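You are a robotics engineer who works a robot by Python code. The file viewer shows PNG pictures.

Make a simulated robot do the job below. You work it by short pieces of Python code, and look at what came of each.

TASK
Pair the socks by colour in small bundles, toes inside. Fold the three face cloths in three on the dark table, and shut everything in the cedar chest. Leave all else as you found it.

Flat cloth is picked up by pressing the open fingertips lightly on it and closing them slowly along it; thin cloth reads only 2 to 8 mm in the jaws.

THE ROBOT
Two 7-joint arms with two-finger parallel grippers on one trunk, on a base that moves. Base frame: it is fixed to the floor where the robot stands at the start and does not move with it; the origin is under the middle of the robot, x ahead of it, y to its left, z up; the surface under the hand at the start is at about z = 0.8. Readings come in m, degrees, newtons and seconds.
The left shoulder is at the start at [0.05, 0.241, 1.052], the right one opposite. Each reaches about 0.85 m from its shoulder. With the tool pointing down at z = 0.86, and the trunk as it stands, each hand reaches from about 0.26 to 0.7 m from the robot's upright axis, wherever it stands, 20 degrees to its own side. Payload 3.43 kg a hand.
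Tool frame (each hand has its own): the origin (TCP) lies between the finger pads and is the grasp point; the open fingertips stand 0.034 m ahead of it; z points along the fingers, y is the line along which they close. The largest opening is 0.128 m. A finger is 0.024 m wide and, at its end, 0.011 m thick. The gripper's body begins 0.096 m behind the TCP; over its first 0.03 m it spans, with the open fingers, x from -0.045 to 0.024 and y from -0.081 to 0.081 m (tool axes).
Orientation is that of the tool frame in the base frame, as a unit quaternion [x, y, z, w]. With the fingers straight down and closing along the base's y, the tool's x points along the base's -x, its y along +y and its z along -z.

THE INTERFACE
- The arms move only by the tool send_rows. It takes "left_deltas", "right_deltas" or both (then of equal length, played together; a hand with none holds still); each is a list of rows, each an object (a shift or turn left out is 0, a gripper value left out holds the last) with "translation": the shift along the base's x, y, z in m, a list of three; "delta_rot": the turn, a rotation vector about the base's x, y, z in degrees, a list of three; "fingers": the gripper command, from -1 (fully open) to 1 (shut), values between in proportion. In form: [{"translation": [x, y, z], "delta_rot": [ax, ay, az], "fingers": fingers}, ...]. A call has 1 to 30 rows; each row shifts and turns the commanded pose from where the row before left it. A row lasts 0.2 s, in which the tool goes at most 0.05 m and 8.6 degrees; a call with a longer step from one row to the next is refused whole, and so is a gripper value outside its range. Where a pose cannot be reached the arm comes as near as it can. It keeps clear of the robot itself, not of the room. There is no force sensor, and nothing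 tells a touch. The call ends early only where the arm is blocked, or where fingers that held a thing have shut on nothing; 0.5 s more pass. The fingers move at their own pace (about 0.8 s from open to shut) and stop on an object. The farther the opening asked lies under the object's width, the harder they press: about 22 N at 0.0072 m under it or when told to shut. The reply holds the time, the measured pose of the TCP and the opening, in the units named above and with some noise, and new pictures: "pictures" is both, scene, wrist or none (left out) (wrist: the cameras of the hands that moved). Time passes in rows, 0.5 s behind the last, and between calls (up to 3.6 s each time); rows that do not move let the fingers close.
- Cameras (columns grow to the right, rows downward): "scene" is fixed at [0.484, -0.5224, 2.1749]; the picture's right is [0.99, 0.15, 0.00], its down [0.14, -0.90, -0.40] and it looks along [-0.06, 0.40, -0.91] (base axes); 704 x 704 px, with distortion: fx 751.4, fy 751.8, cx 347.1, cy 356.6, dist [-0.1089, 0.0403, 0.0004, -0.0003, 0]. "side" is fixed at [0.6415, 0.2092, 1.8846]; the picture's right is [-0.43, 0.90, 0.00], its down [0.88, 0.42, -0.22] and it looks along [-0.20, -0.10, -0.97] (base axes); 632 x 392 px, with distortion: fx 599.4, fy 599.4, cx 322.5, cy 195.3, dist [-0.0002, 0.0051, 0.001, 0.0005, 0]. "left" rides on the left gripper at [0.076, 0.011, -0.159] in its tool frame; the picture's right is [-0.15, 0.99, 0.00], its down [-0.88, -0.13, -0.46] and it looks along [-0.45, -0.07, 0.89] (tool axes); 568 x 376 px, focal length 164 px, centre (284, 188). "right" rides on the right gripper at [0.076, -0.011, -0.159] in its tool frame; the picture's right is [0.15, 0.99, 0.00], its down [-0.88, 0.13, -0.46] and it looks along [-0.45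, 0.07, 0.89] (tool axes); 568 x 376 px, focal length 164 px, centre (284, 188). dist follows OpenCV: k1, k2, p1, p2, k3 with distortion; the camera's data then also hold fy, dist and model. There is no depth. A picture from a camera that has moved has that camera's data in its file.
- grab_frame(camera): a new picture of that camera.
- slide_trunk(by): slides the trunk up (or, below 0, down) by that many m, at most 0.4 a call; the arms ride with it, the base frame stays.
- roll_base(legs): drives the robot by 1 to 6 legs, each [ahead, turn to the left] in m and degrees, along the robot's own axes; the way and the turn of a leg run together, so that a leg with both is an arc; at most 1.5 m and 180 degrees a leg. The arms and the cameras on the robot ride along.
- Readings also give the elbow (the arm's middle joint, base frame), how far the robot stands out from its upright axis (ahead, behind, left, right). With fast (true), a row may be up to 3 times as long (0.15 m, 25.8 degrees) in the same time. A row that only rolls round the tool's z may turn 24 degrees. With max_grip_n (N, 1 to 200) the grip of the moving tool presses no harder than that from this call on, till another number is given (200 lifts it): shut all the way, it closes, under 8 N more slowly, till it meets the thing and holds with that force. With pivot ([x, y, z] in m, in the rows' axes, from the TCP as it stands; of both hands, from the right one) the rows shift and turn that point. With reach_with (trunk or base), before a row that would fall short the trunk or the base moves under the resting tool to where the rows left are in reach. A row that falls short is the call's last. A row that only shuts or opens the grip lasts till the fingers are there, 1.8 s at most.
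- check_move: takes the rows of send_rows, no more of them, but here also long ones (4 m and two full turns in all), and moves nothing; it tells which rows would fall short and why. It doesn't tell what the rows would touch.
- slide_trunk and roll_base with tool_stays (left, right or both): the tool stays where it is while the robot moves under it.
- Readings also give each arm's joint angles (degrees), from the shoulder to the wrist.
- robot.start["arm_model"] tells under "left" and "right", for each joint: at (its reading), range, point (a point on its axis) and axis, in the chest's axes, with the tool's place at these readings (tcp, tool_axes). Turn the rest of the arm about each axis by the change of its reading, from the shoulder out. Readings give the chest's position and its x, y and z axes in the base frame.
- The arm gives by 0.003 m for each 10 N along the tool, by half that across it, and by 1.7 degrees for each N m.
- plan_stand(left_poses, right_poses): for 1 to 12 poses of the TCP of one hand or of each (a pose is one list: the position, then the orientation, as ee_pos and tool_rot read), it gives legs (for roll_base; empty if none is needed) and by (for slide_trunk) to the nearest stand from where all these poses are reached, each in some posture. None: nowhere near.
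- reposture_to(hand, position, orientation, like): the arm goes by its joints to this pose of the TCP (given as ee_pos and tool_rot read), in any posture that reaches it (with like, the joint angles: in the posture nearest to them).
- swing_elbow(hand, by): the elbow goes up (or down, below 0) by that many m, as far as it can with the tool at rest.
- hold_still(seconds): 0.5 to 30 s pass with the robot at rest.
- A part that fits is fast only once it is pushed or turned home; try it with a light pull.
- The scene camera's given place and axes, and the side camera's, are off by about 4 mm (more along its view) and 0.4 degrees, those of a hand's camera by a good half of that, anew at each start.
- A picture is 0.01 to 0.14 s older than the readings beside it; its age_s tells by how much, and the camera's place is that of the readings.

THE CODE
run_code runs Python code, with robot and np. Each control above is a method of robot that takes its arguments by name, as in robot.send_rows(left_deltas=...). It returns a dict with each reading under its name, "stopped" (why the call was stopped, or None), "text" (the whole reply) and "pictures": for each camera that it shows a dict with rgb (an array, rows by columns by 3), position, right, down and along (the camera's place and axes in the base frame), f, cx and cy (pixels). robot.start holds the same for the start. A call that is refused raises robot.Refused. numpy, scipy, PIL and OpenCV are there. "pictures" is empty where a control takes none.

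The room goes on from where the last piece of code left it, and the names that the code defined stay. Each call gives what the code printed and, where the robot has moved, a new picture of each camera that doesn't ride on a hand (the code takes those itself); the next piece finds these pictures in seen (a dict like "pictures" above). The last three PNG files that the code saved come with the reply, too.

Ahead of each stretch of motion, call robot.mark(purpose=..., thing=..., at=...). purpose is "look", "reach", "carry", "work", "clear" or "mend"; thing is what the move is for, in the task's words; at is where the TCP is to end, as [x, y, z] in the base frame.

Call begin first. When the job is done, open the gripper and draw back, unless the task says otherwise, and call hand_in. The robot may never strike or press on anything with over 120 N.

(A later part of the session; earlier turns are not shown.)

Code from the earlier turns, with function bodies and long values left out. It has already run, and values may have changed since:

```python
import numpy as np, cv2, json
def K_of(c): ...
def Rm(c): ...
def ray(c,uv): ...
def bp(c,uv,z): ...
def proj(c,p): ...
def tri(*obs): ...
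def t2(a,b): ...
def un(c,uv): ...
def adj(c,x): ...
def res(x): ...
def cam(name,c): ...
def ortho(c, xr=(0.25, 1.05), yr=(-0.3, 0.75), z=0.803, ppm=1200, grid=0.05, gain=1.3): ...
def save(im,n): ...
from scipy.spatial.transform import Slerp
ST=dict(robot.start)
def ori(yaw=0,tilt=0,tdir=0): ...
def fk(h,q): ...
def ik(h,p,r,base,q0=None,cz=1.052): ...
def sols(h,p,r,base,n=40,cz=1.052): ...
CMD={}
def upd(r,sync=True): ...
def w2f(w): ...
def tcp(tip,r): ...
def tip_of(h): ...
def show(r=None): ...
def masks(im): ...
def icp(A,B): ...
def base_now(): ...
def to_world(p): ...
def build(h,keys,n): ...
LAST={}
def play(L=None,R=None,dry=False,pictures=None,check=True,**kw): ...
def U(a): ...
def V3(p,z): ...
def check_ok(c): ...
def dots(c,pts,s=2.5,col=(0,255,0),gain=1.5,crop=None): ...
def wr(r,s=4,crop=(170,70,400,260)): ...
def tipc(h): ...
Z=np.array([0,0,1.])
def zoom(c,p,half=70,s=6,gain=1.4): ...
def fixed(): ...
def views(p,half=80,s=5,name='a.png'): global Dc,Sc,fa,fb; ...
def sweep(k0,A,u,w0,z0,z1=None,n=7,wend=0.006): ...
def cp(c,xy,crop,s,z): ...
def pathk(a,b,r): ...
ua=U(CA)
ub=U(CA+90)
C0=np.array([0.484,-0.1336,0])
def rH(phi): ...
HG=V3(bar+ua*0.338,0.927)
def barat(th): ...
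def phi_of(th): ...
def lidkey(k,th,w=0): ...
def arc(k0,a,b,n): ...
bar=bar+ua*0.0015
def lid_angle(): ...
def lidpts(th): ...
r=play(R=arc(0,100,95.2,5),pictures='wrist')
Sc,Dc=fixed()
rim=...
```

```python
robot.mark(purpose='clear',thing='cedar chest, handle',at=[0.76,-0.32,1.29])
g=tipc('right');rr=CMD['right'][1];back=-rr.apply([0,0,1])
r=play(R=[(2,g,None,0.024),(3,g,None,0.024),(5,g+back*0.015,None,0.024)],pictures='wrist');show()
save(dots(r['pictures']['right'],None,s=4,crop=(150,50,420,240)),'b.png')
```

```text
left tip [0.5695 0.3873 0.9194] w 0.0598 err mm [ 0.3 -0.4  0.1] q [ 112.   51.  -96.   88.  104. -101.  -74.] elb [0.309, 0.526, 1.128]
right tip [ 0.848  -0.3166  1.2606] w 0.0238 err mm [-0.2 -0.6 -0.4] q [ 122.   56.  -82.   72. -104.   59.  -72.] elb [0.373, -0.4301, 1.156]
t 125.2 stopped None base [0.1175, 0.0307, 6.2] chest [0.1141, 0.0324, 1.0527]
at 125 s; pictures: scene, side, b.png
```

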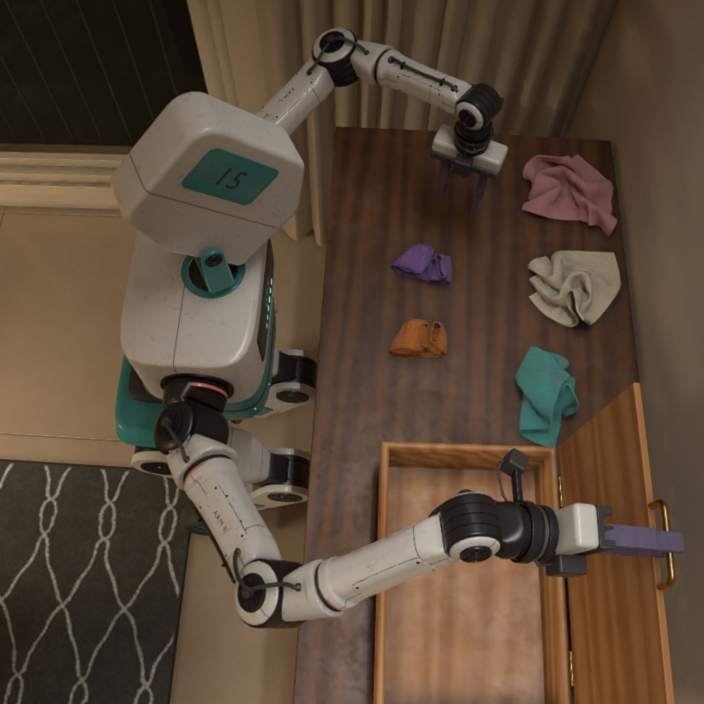

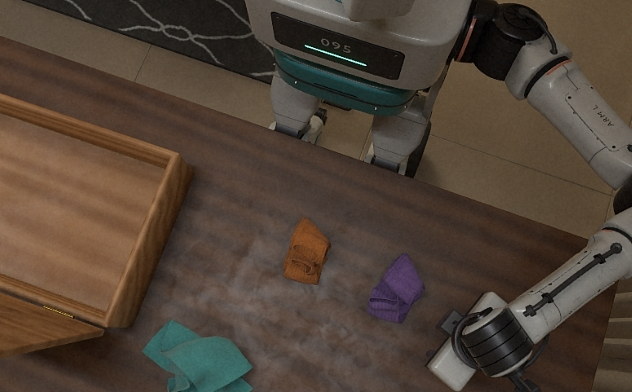

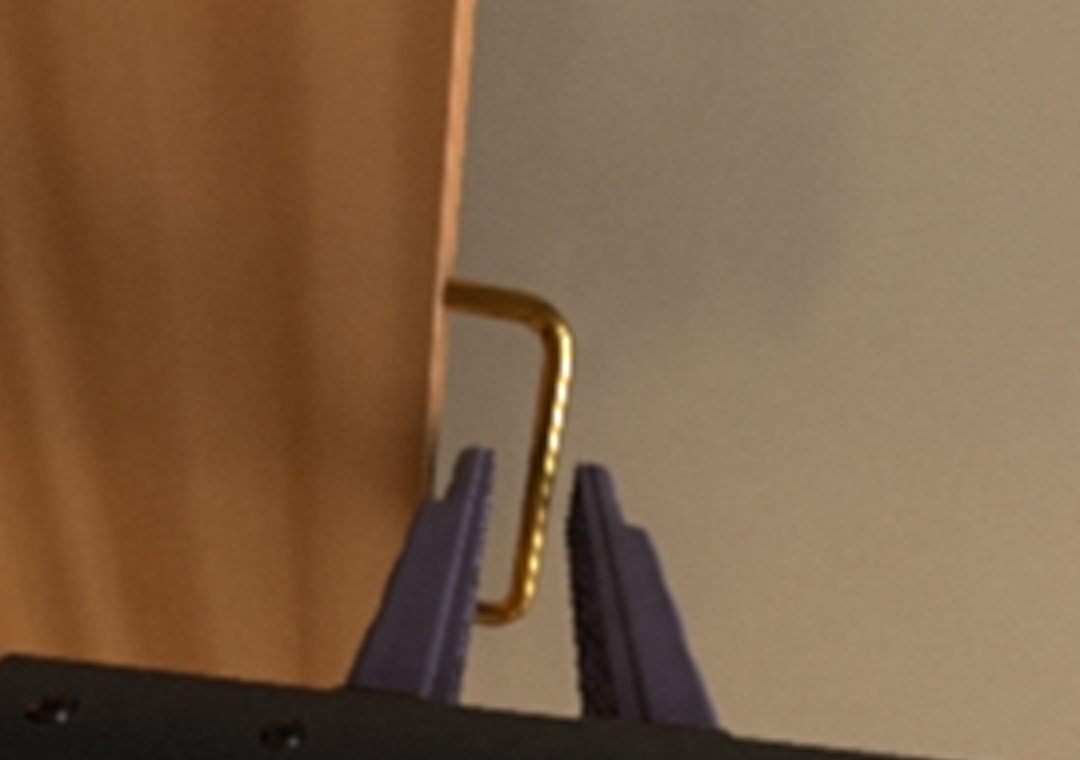

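```python
LIDTIP=g.copy();LIDROT=rr
g=tipc('right')
ob=np.array([0.536,0.122,0]);rO=ori(-88,8,92)
robot.mark(purpose='reach',thing='orange sock bundle',at=tcp(V3(ob,0.803),rO).tolist())
Rk=[(3,g+back*0.05,rr,0.024),(10,np.array([0.66,-0.17,1.14]),None,0.06),(17,np.array([0.55,0.085,0.92]),rO,0.116),(20,V3(ob,0.85),None,None),(24,V3(ob,0.8025),None,0.116)]
r=play(R=Rk,pictures='wrist');show()
save(dots(r['pictures']['right'],None,s=5,crop=(170,70,400,230)),'b.png')
```

```text
right max step 0.057 7.4
Traceback (most recent call last):
  File "code47", line 7, in <module>
    r=play(R=Rk,pictures='wrist');show()
  File "code10", line 40, in play
    r=robot.send_rows(**args,**kw);upd(r,sync=False);LAST['r']=r
Refused: row 12 steps farther than a row can; nothing moved
at 125 s; pictures: scene, side
```

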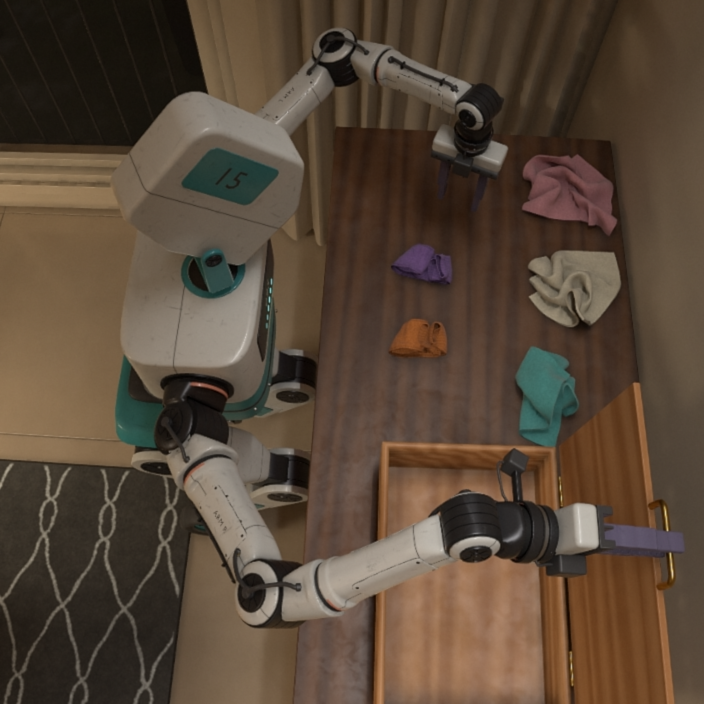

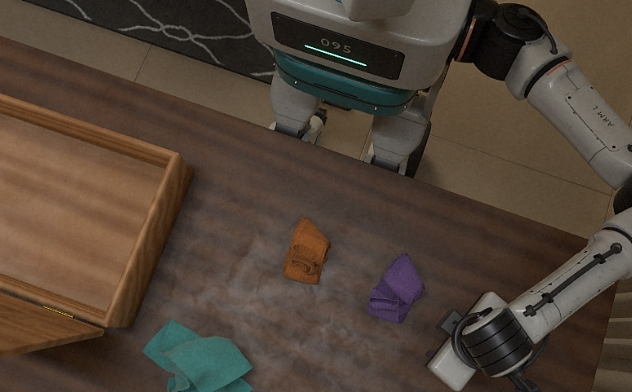

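```python
def play(L=None,R=None,dry=False,pictures=None,check=True,**kw):
    n=max(k[0] for ks in(L,R) if ks for k in ks)
    B={h:build(h,ks,n) for h,ks in(('left',L),('right',R)) if ks}
    lt,lr=(0.14,24.) if kw.get('fast') else (0.048,8.3)
    need=np.ones(n)
    for h in B:
        need=np.maximum(need,[max(np.linalg.norm(r['translation'])/lt,np.linalg.norm(r['delta_rot'])/lr) for r in B[h][0]])
    if need.max()>1:
        cum=np.r_[0,np.cumsum(need)];m=int(np.ceil(cum[-1]-1e-9));T=np.interp(np.linspace(0,cum[-1],m+1),cum,np.arange(n+1))
        for h in B:
            _,pos,rots,W=B[h]
            pos=np.stack([np.interp(T,np.arange(n+1),pos[:,i]) for i in range(3)],1);rots=Slerp(np.arange(n+1),rots)(T);W=np.interp(T,np.arange(n+1),W)
            B[h]=([dict(translation=(pos[i+1]-pos[i]).tolist(),delta_rot=(rots[i+1]*rots[i].inv()).as_rotvec(degrees=True).tolist(),fingers=w2f(W[i+1])) for i in range(m)],pos,rots,W)
        n=m
    assert n<=30,n
    args={h+'_deltas':B[h][0] for h in B}
    if check or dry:
        c=robot.check_move(**args);LAST['check']=c
        if dry: print(n,'rows:',c['text']);return c
        if not check_ok(c): print('CHECK:',c['text']);raise RuntimeError('check failed')
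    if pictures: kw['pictures']=pictures
    r=robot.send_rows(**args,**kw);upd(r,sync=False);LAST['r']=r
    for h in B: CMD[h]=[B[h][1][-1],B[h][2][-1],B[h][3][-1]]
    if r['stopped']:
        print('STOPPED',r['text']);show();upd(r);raise RuntimeError('stopped')
    return r
r=play(R=Rk,pictures='wrist');show()
save(dots(r['pictures']['right'],None,s=5,crop=(170,70,400,230)),'b.png')
```

```text
left tip [0.5692 0.3873 0.9196] w 0.0598 err mm [ 0.  -0.4  0.3] q [ 112.   51.  -96.   88.  104. -101.  -74.] elb [0.309, 0.526, 1.128]
right tip [0.5357 0.1217 0.8035] w 0.1156 err mm [-0.2 -0.3  1. ] q [100.  11. -99.  92. -79.  75.  -7.] elb [0.495, -0.211, 1.104]
t 130.4 stopped None base [0.1175, 0.0307, 6.2] chest [0.1139, 0.0324, 1.0521]
at 130 s; pictures: scene, side, b.png
```

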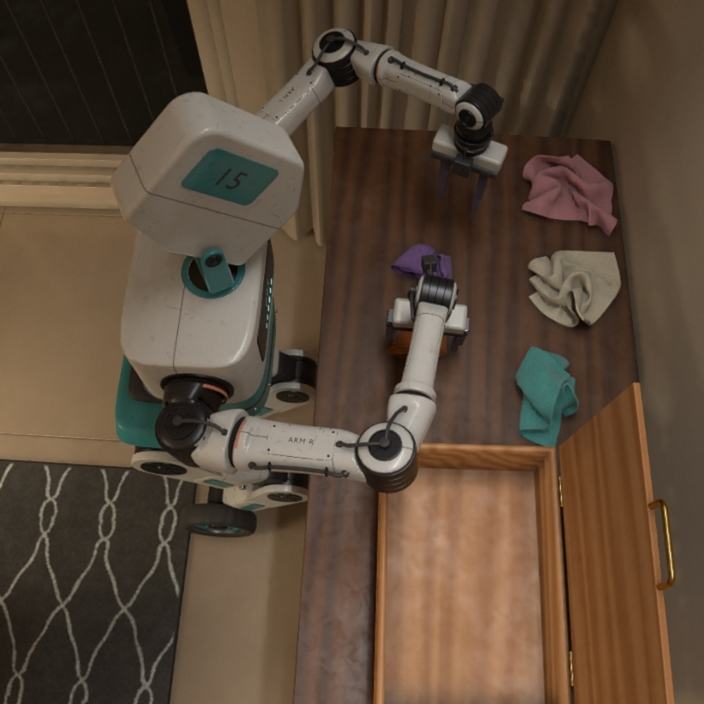

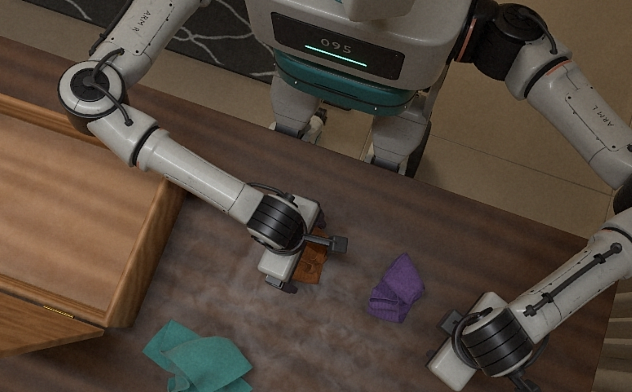

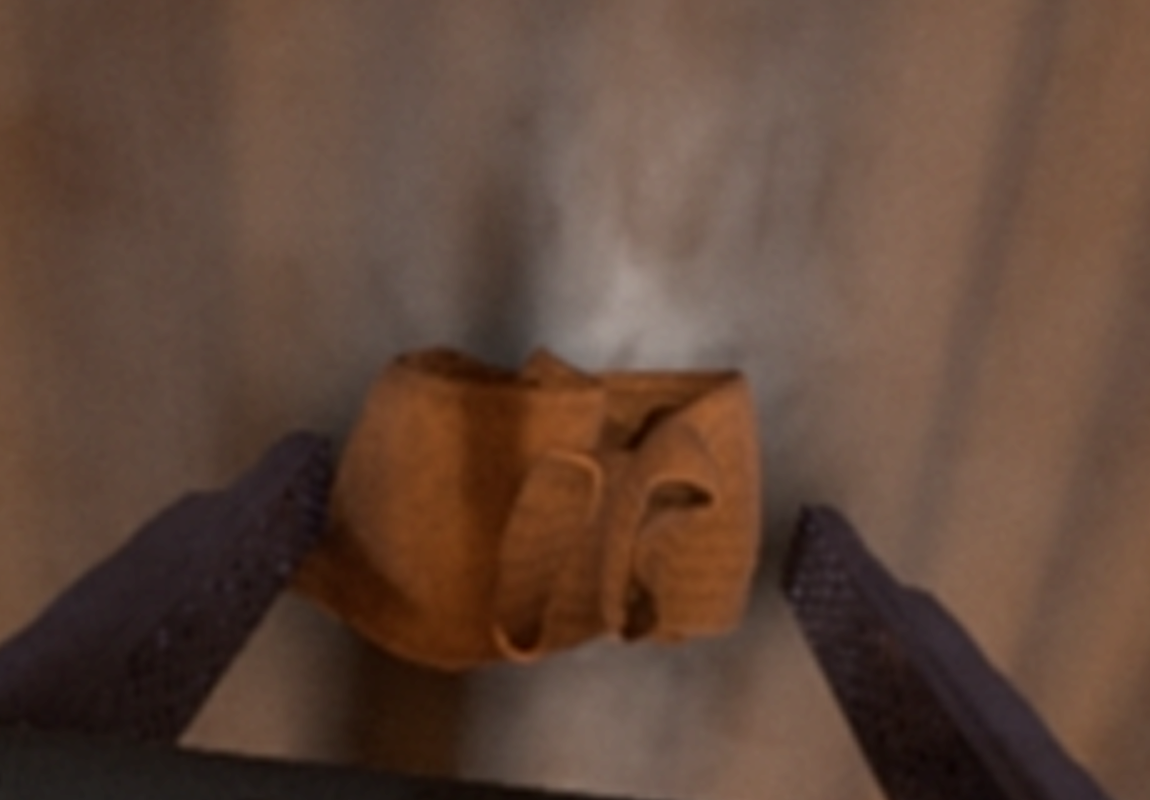

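```python
r=play(R=[(1,V3(ob,0.8035),None,0.106),(9,None,None,0.028),(10,None,None,0.028)],pictures='wrist');show()
save(dots(r['pictures']['right'],None,s=5,crop=(170,70,400,230)),'b.png')
views([0.53,0.12,0.81],50,7)
```

```text
left tip [0.5694 0.3872 0.9195] w 0.0598 err mm [ 0.2 -0.5  0.2] q [ 112.   51.  -96.   88.  104. -101.  -74.] elb [0.309, 0.526, 1.128]
right tip [0.5363 0.1215 0.8038] w 0.0286 err mm [ 0.3 -0.5  0.3] q [100.  11. -99.  92. -79.  75.  -7.] elb [0.495, -0.212, 1.104]
t 134.8 stopped None base [0.1175, 0.0307, 6.2] chest [0.114, 0.0324, 1.0521]
at 135 s; pictures: scene, side, b.png, a.png
```

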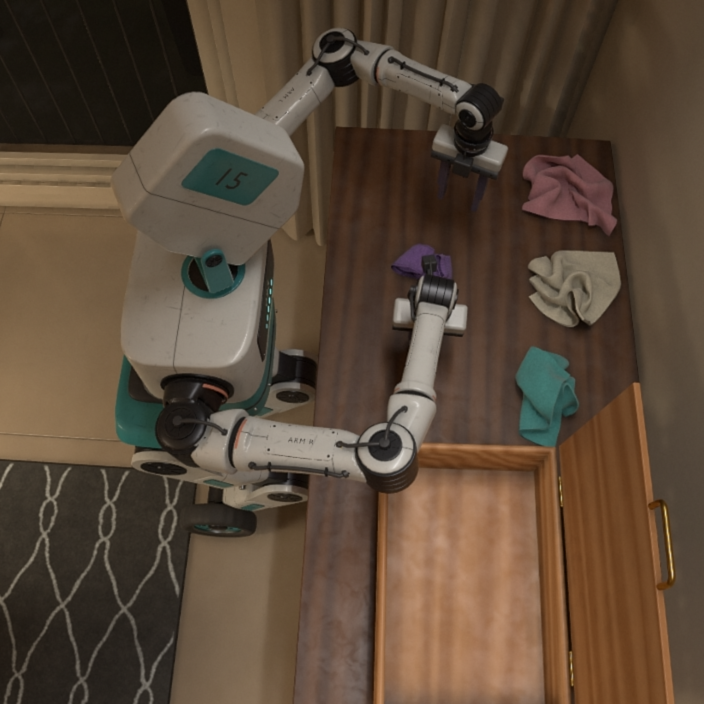

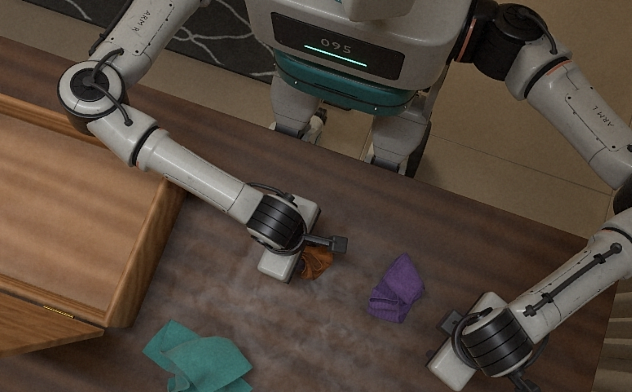

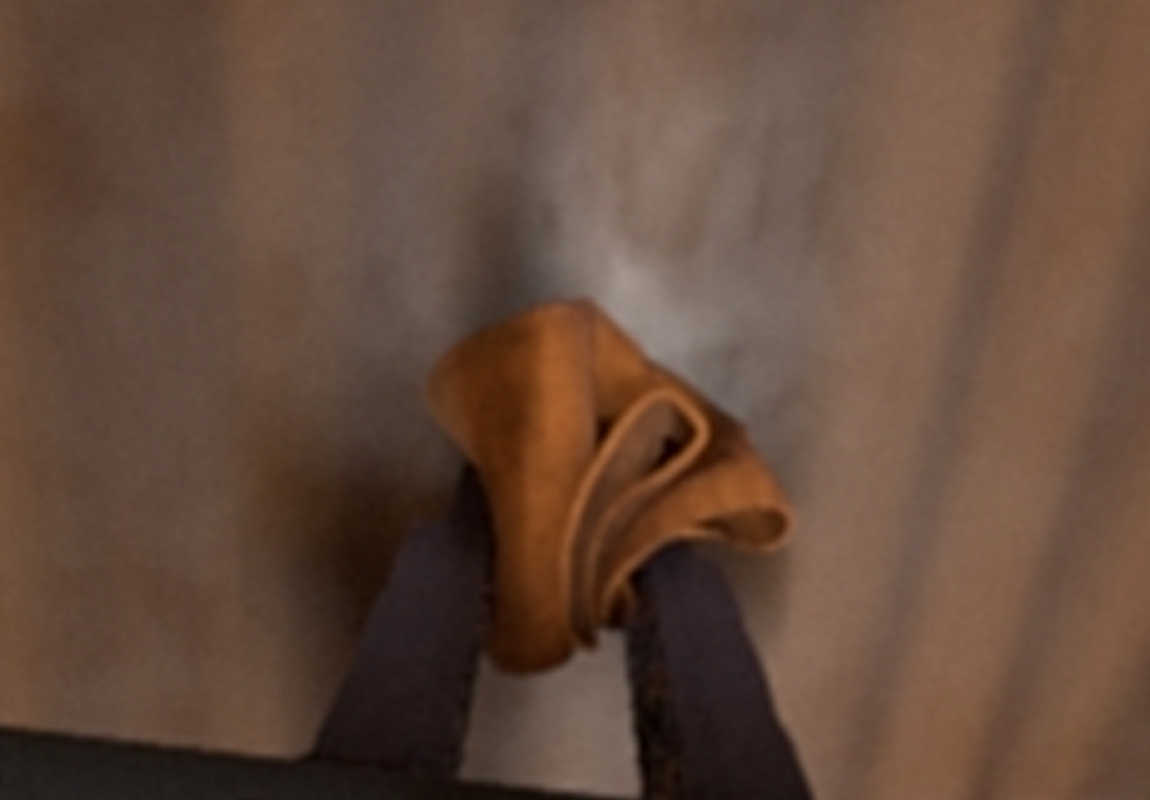

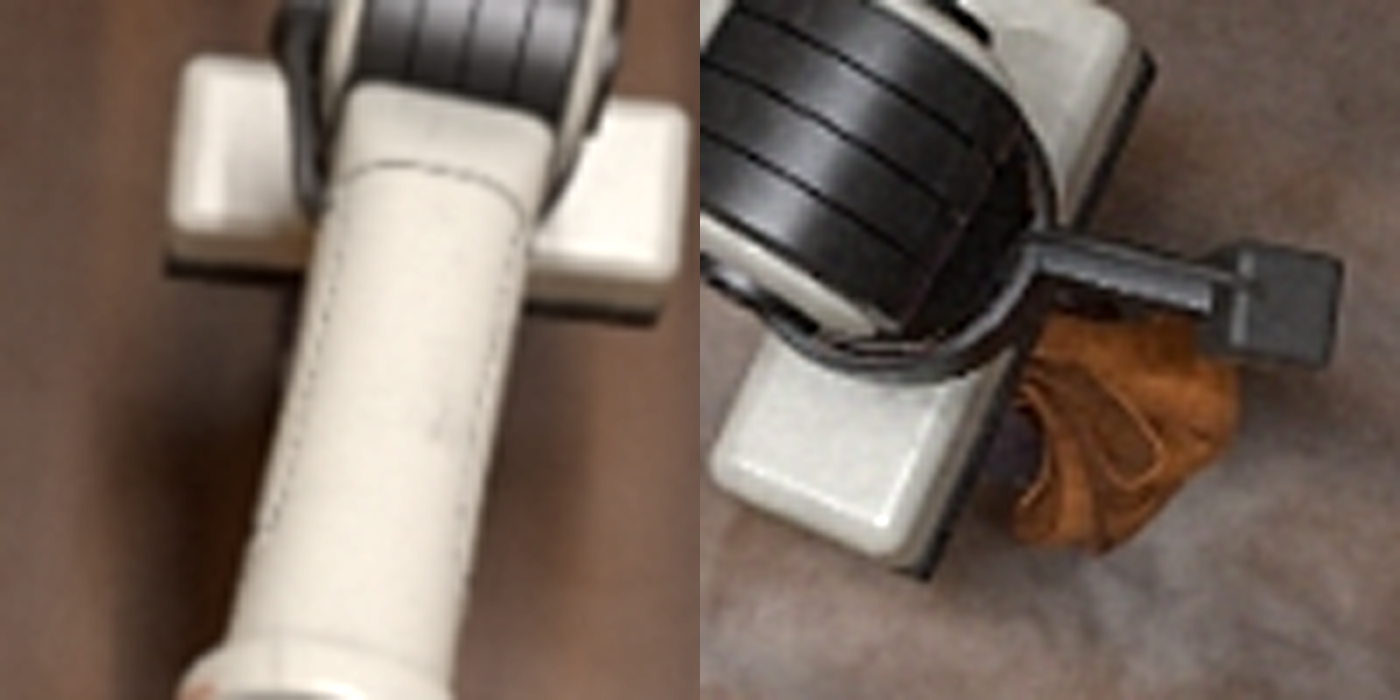

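```python
def CH(u,v,z): return V3(C0+ua*u-ub*v,z)
robot.mark(purpose='carry',thing='orange sock bundle',at=CH(0.19,0.40,0.848).tolist())
r=play(R=[(1,None,None,0.0),(4,None,None,0.0)],max_grip_n=8);show()
assert ST['right_width']>0.006
rP=ori(-83.5,7,-15)
Rk=[(5,np.array([0.545,0.085,0.94]),None,0),(9,CH(0.11,0.01,0.985),None,0),(16,CH(0.18,0.33,0.955),ori(-83.5,10,-15),0),(20,CH(0.19,0.397,0.87),None,0),(24,CH(0.19,0.40,0.816),rP,0)]
r=play(R=Rk,pictures='wrist');show()
save(dots(r['pictures']['right'],None,s=4,crop=(130,30,440,230)),'b.png')
```

```text
left tip [0.5694 0.3872 0.9195] w 0.0598 err mm [ 0.2 -0.5  0.2] q [ 112.   51.  -96.   88.  104. -101.  -74.] elb [0.309, 0.526, 1.128]
right tip [0.5363 0.1214 0.8036] w 0.0218 err mm [ 0.2 -0.6  0.1] q [100.  11. -99.  92. -79.  75.  -6.] elb [0.495, -0.212, 1.104]
t 137.0 stopped None base [0.1175, 0.0307, 6.2] chest [0.114, 0.0324, 1.0521]
left tip [0.5694 0.3873 0.9195] w 0.0598 err mm [ 0.2 -0.4  0.2] q [ 112.   51.  -96.   88.  104. -101.  -74.] elb [0.309, 0.526, 1.128]
right tip [ 0.7178 -0.5096  0.8164] w 0.0211 err mm [-0.3 -0.1  0.4] q [  96.   58.  -95.   44.  -89.   86. -105.] elb [0.393, -0.436, 1.07]
t 142.8 stopped None base [0.1175, 0.0307, 6.2] chest [0.1139, 0.0324, 1.0522]
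at 143 s; pictures: scene, side, b.png
```

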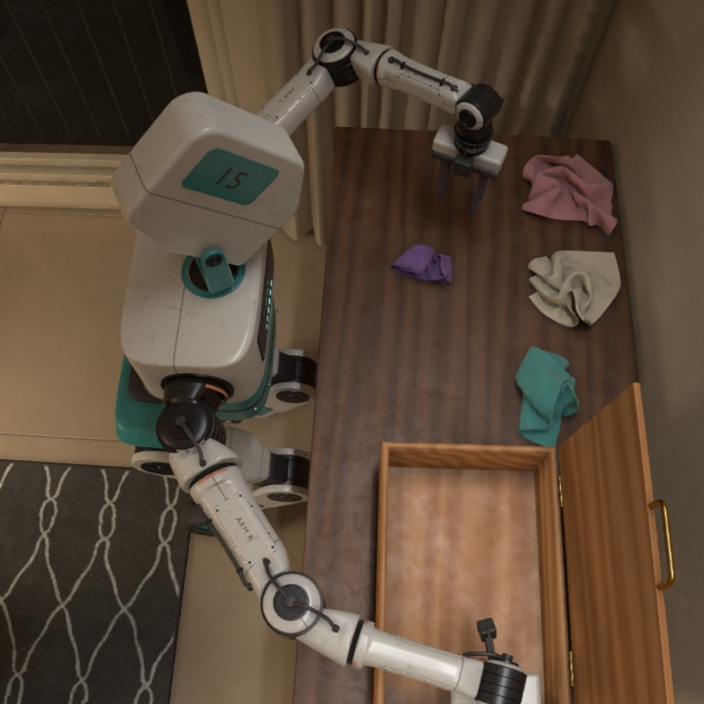

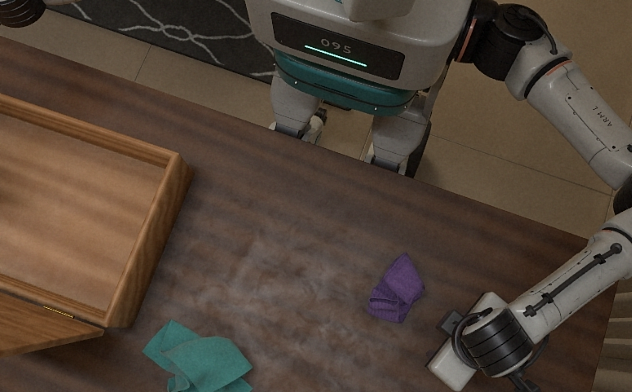

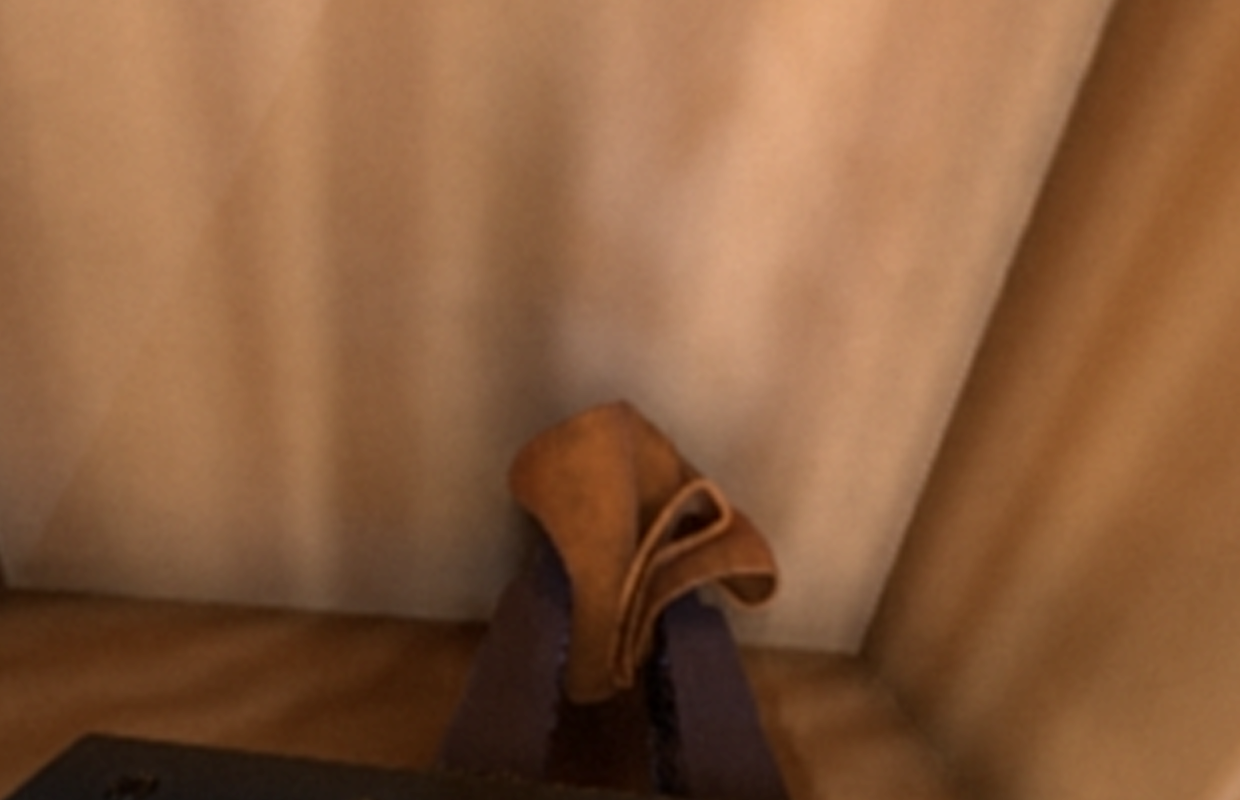

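```python
rc=r['pictures']['right']
def chc(p): d=np.array(p)-C0;return np.array([d@ua,-d@ub,p[2]])
for z in(0.803,0.808,0.813): print(z,chc(cp(rc,(860,655),(130,30),4,z)),chc(cp(rc,(5,588),(130,30),4,z)))
g=CH(0.19,0.40,0.8135)
robot.mark(purpose='clear',thing='orange sock bundle',at=CH(0.17,0.36,0.99).tolist())
r=play(R=[(1,g,None,0.0),(2,None,None,0.026),(6,g,None,0.066),(7,g,rP,None),(12,CH(0.183,0.395,0.895),ori(-83.5,10,-15),0.07)],pictures='wrist',max_grip_n=200);show()
save(dots(r['pictures']['right'],None,s=5,crop=(170,90,410,240)),'b.png')
```

```text
0.803 [0.2901 0.4317 0.803 ] [0.0027 0.4319 0.803 ]
0.808 [0.2868 0.4288 0.808 ] [0.0065 0.429  0.808 ]
0.813 [0.2834 0.4259 0.813 ] [0.0104 0.4261 0.813 ]
left tip [0.5696 0.3872 0.9194] w 0.0598 err mm [ 0.4 -0.5  0.1] q [ 112.   51.  -96.   88.  104. -101.  -74.] elb [0.309, 0.526, 1.127]
right tip [ 0.7107 -0.5062  0.8949] w 0.0683 err mm [ 0.2 -0.9 -0.1] q [ 107.   61.  -96.   50.  -91.   92. -102.] elb [0.375, -0.446, 1.099]
t 145.9 stopped None base [0.1175, 0.0307, 6.2] chest [0.1141, 0.0324, 1.0515]
at 146 s; pictures: scene, side, b.png
```

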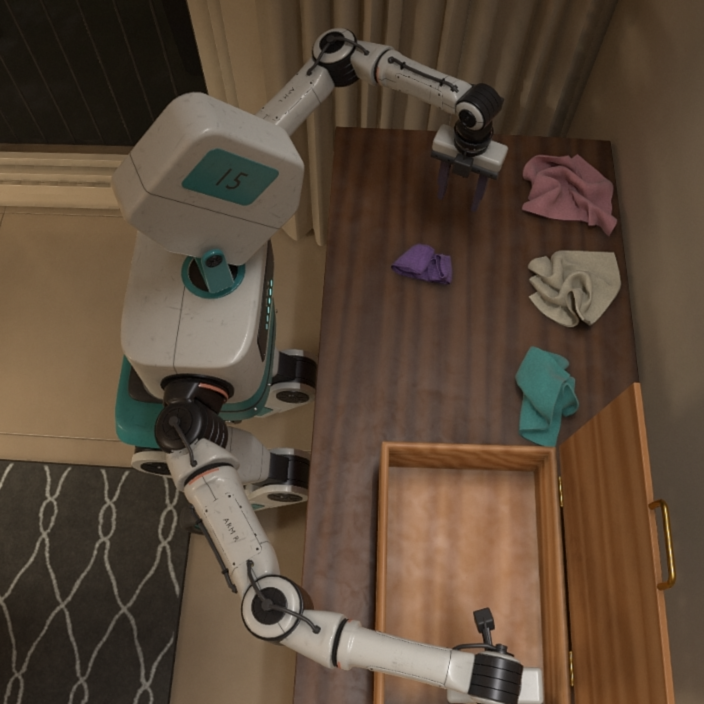

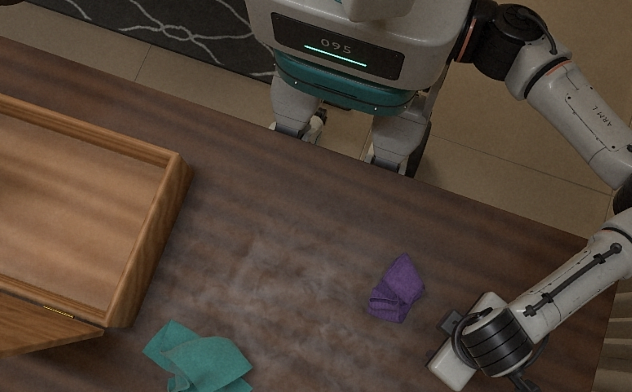

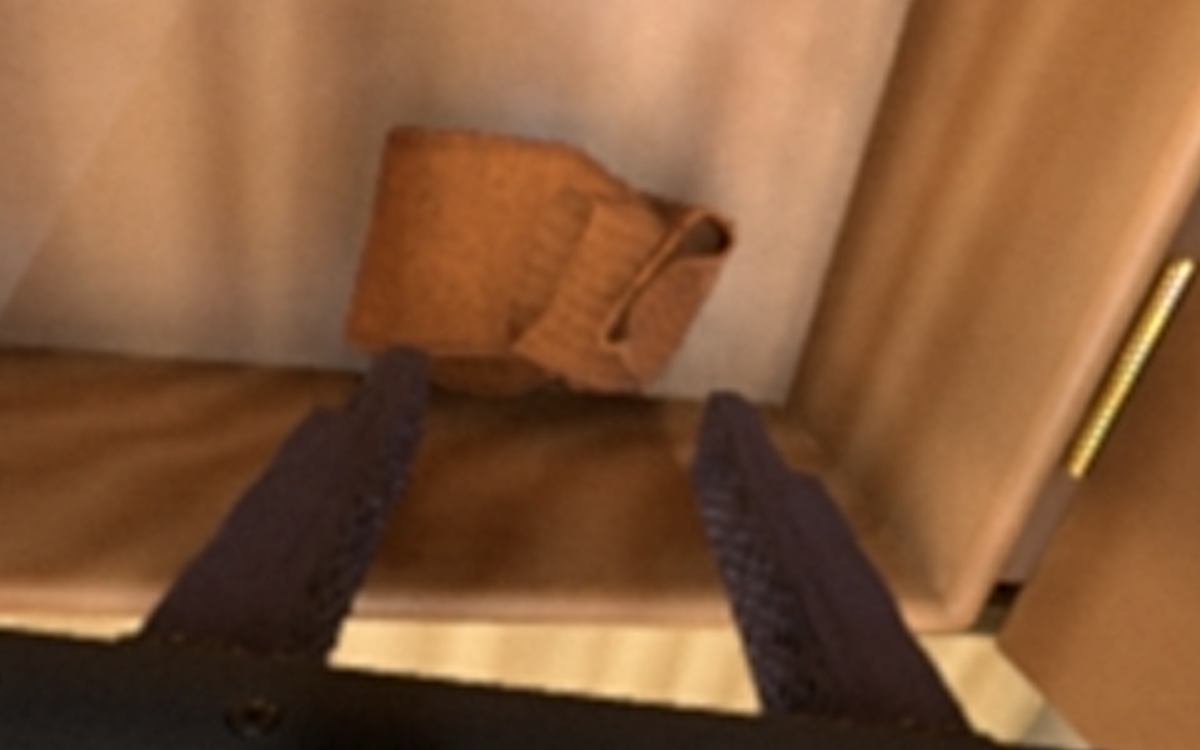

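```python
rc=r['pictures']['right'];save(ortho(rc,(0.62,0.82),(-0.58,-0.42),z=0.825,ppm=4000,grid=0.02),'c.png')
u2=U(144);E=np.array([0.475,0.306,0]);w0=0.040;A=E+u2*0.004-u2*w0
r2=ori(-126,17,-36)
robot.mark(purpose='mend',thing='purple socks, one more turn of the roll',at=tcp(V3(A,0.812),r2).tolist())
Lk=[(7,V3(A+u2*w0/2,0.865),r2,w0),(11,V3(A+u2*w0/2,0.8078),r2,w0)]+sweep(12,A,u2,w0,0.8078,0.8115,n=6,wend=0.012)
Rk=[(4,CH(0.16,0.34,0.975),None,None),(18,np.array([0.56,-0.03,0.97]),ori(-88,22,92),0.10)]
r=play(L=Lk,R=Rk,pictures='wrist');show()
save(dots(r['pictures']['left'],None,s=5,crop=(190,70,420,230),gain=1.7),'b.png')
views([0.52,0.3,0.8],60,6)
```

```text
left tip [0.4992 0.2882 0.8128] w 0.0102 err mm [-0.2 -0.2  1.3] q [101.  67. -98. 128.  88. -73. -70.] elb [0.246, 0.568, 1.075]
right tip [ 0.5591 -0.0303  0.9698] w 0.0983 err mm [-0.9 -0.3 -0.2] q [112.  46. -87. 102. -61.  85. -26.] elb [0.424, -0.386, 1.138]
t 149.9 stopped None base [0.1175, 0.0307, 6.2] chest [0.1136, 0.0322, 1.0526]
at 150 s; pictures: scene, side, c.png, b.png, a.png
```

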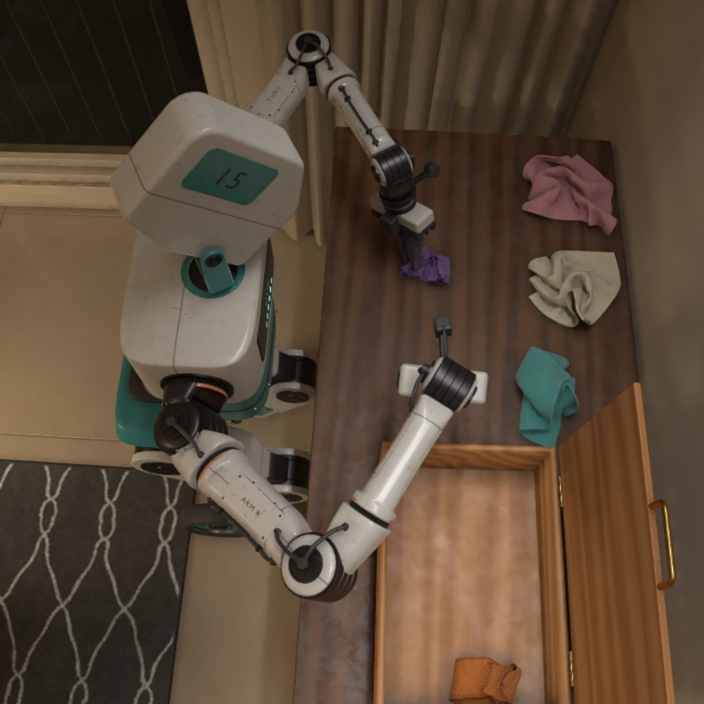

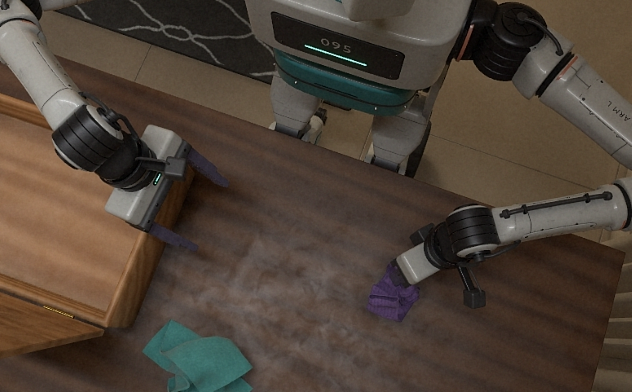

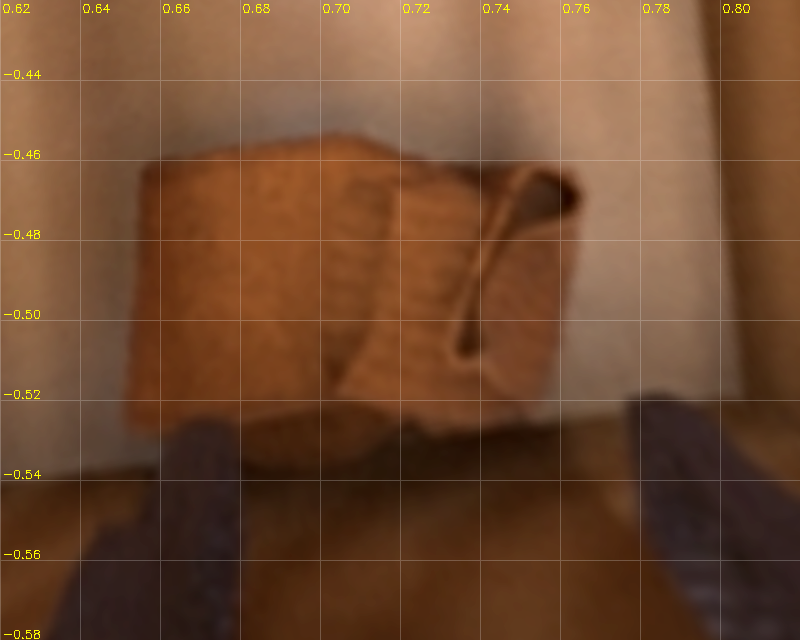

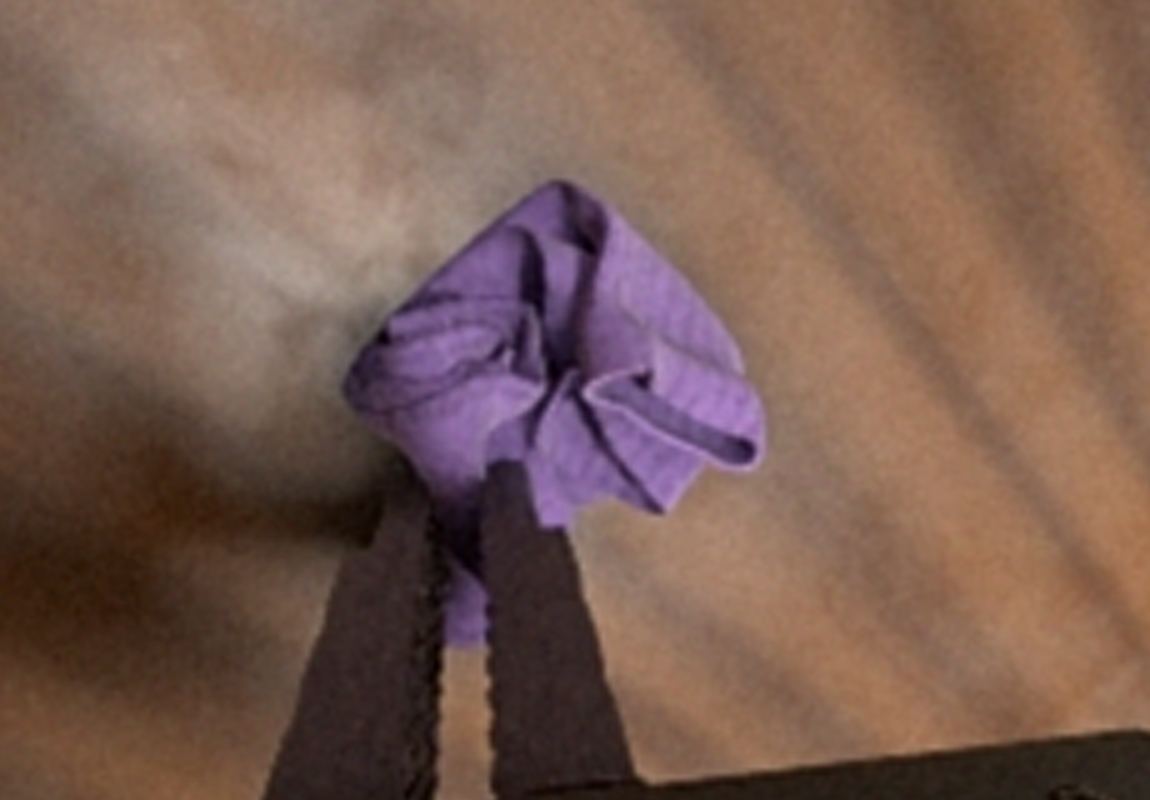

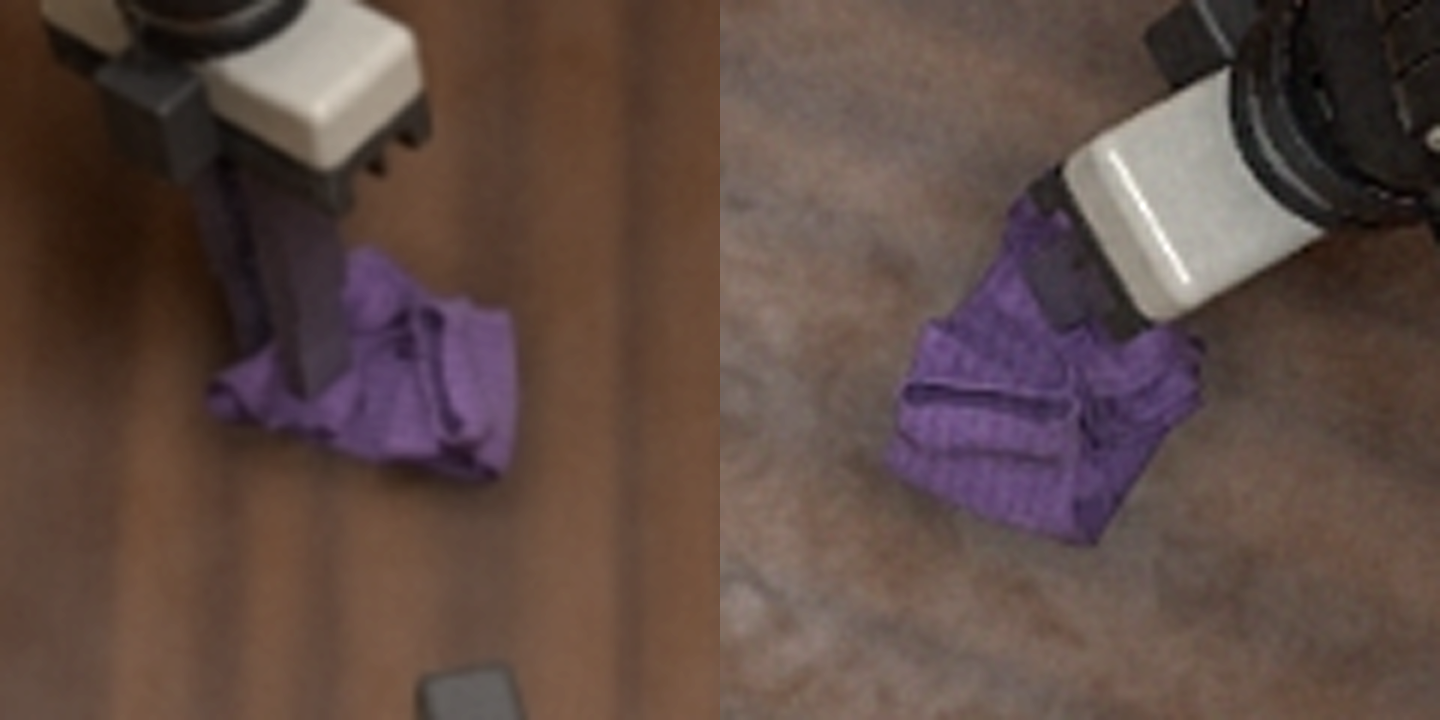

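```python
rr=ori(-96,33,174)
Lk=[(3,np.array([0.507,0.289,0.836]),None,0),(6,np.array([0.532,0.289,0.852]),None,0),(12,np.array([0.566,0.288,0.838]),rr,0)]
r=play(L=Lk,pictures='wrist');show()
save(dots(r['pictures']['left'],None,s=5,crop=(190,70,420,230),gain=1.7),'b.png')
views([0.54,0.3,0.8],60,6)
```

```text
left tip [0.5659 0.2874 0.838 ] w 0.0092 err mm [-0.1 -0.7 -0. ] q [  99.   16. -109.   48.  118. -115.  -70.] elb [0.431, 0.374, 1.092]
right tip [ 0.5596 -0.0306  0.9696] w 0.0983 err mm [-0.4 -0.6 -0.4] q [112.  46. -87. 102. -61.  85. -26.] elb [0.424, -0.386, 1.138]
t 153.0 stopped None base [0.1175, 0.0307, 6.2] chest [0.114, 0.0323, 1.0522]
at 153 s; pictures: scene, side, b.png, a.png
```

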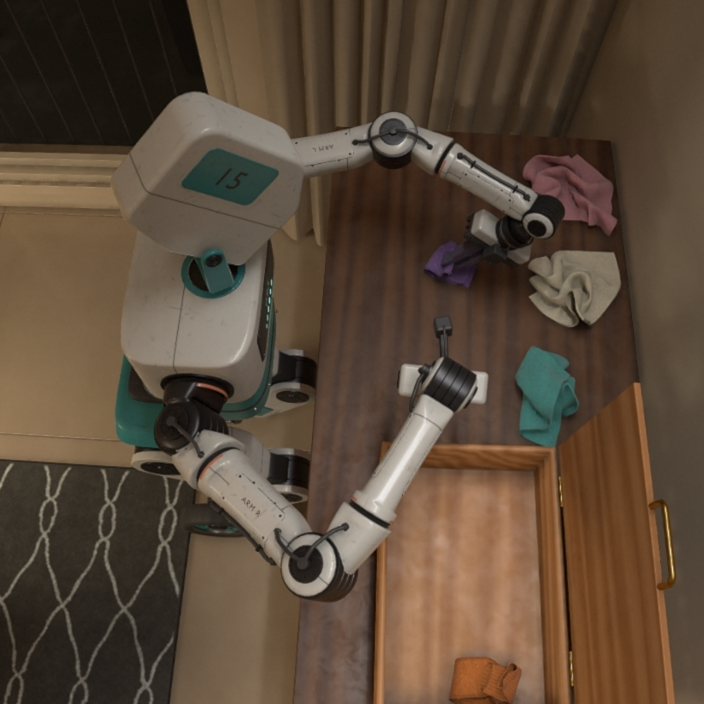

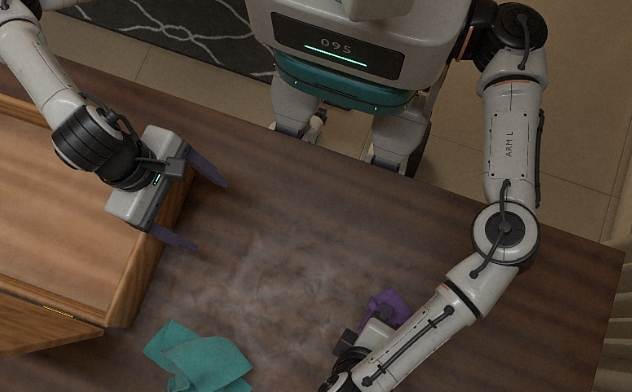

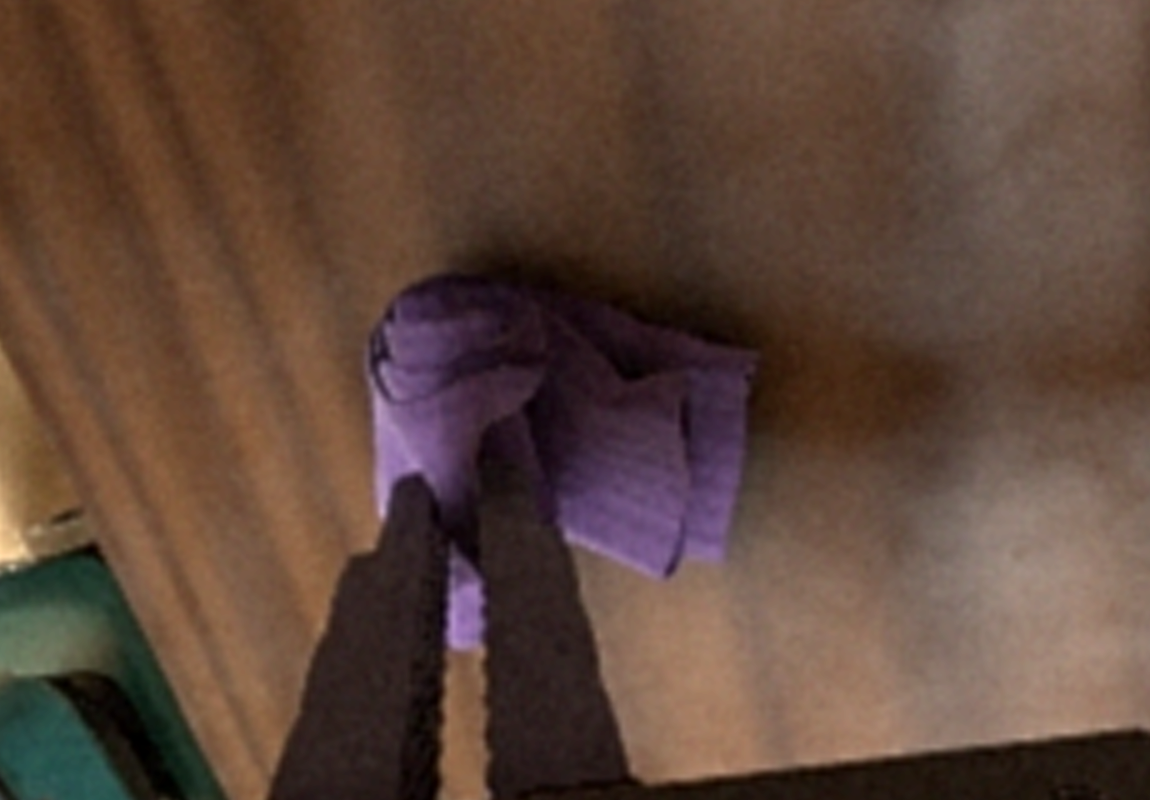

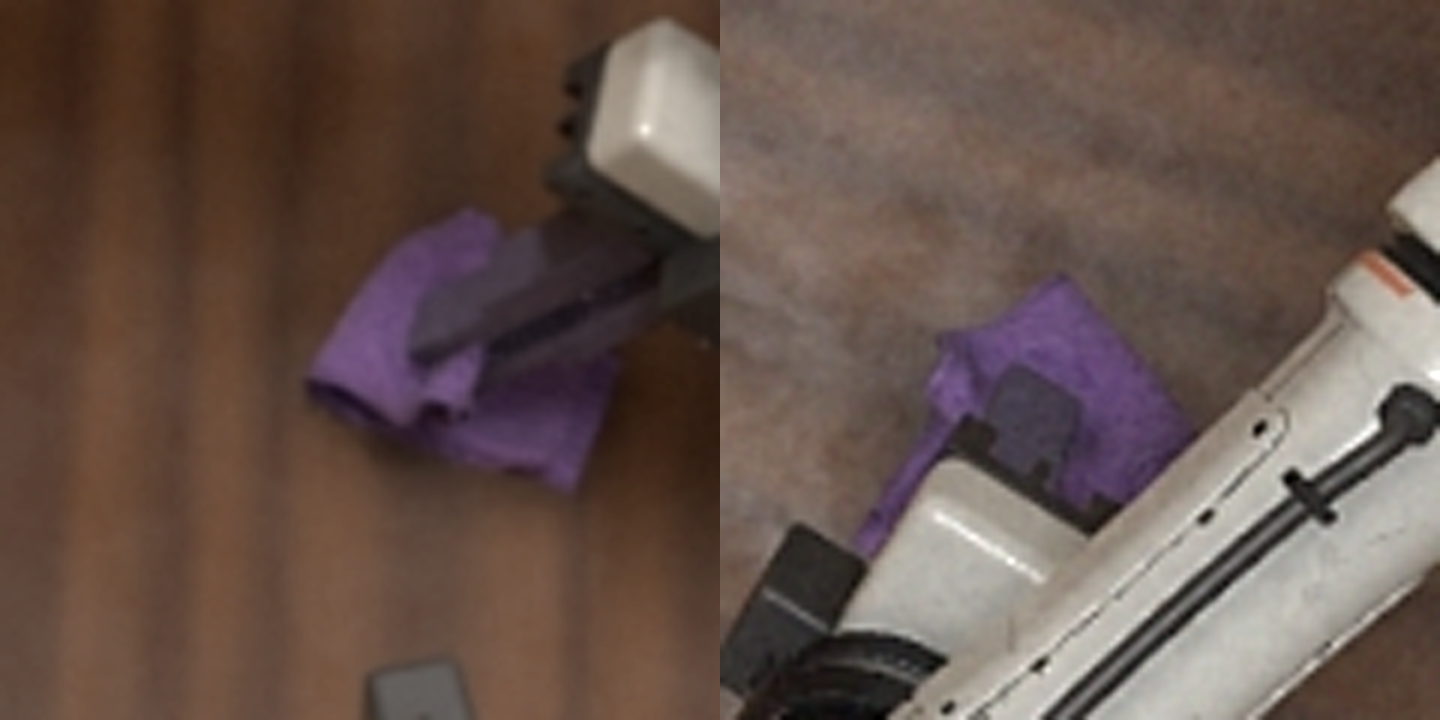

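```python
rr=ori(-98,27,172);back=-rr.apply([0,0,1]);up=U(172)*np.cos(np.radians(27))+Z*np.sin(np.radians(27))
g=np.array([0.584,0.285,0.821])
Lk=[(4,g,rr,0),(5,g,None,0.016),(8,g+up*0.008,rr,0.032),(11,g+up*0.008+back*0.035+U(-8)*0.006,ori(-98,18,172),0.034),(14,np.array([0.61,0.33,0.905]),None,None),(20,np.array([0.60,0.50,0.93]),ori(-90),0.045)]
r=play(L=Lk,pictures='wrist');show()
views([0.56,0.29,0.8],50,7)
save(np.hstack([ortho(c_,(0.48,0.68),(0.22,0.37),z=0.815,ppm=4000,grid=0.02,gain=1.7) for c_ in(Dc,Sc)]),'b.png')
```

```text
left tip [0.6    0.4995 0.9301] w 0.0452 err mm [ 0.1 -0.4  0.1] q [ 116.   50. -106.   66.  103. -101.  -82.] elb [0.307, 0.523, 1.14]
right tip [ 0.5597 -0.0306  0.9697] w 0.0983 err mm [-0.3 -0.6 -0.3] q [112.  46. -87. 102. -61.  85. -26.] elb [0.424, -0.386, 1.138]
t 158.2 stopped None base [0.1175, 0.0307, 6.2] chest [0.1141, 0.0324, 1.052]
at 158 s; pictures: scene, side, a.png, b.png
```

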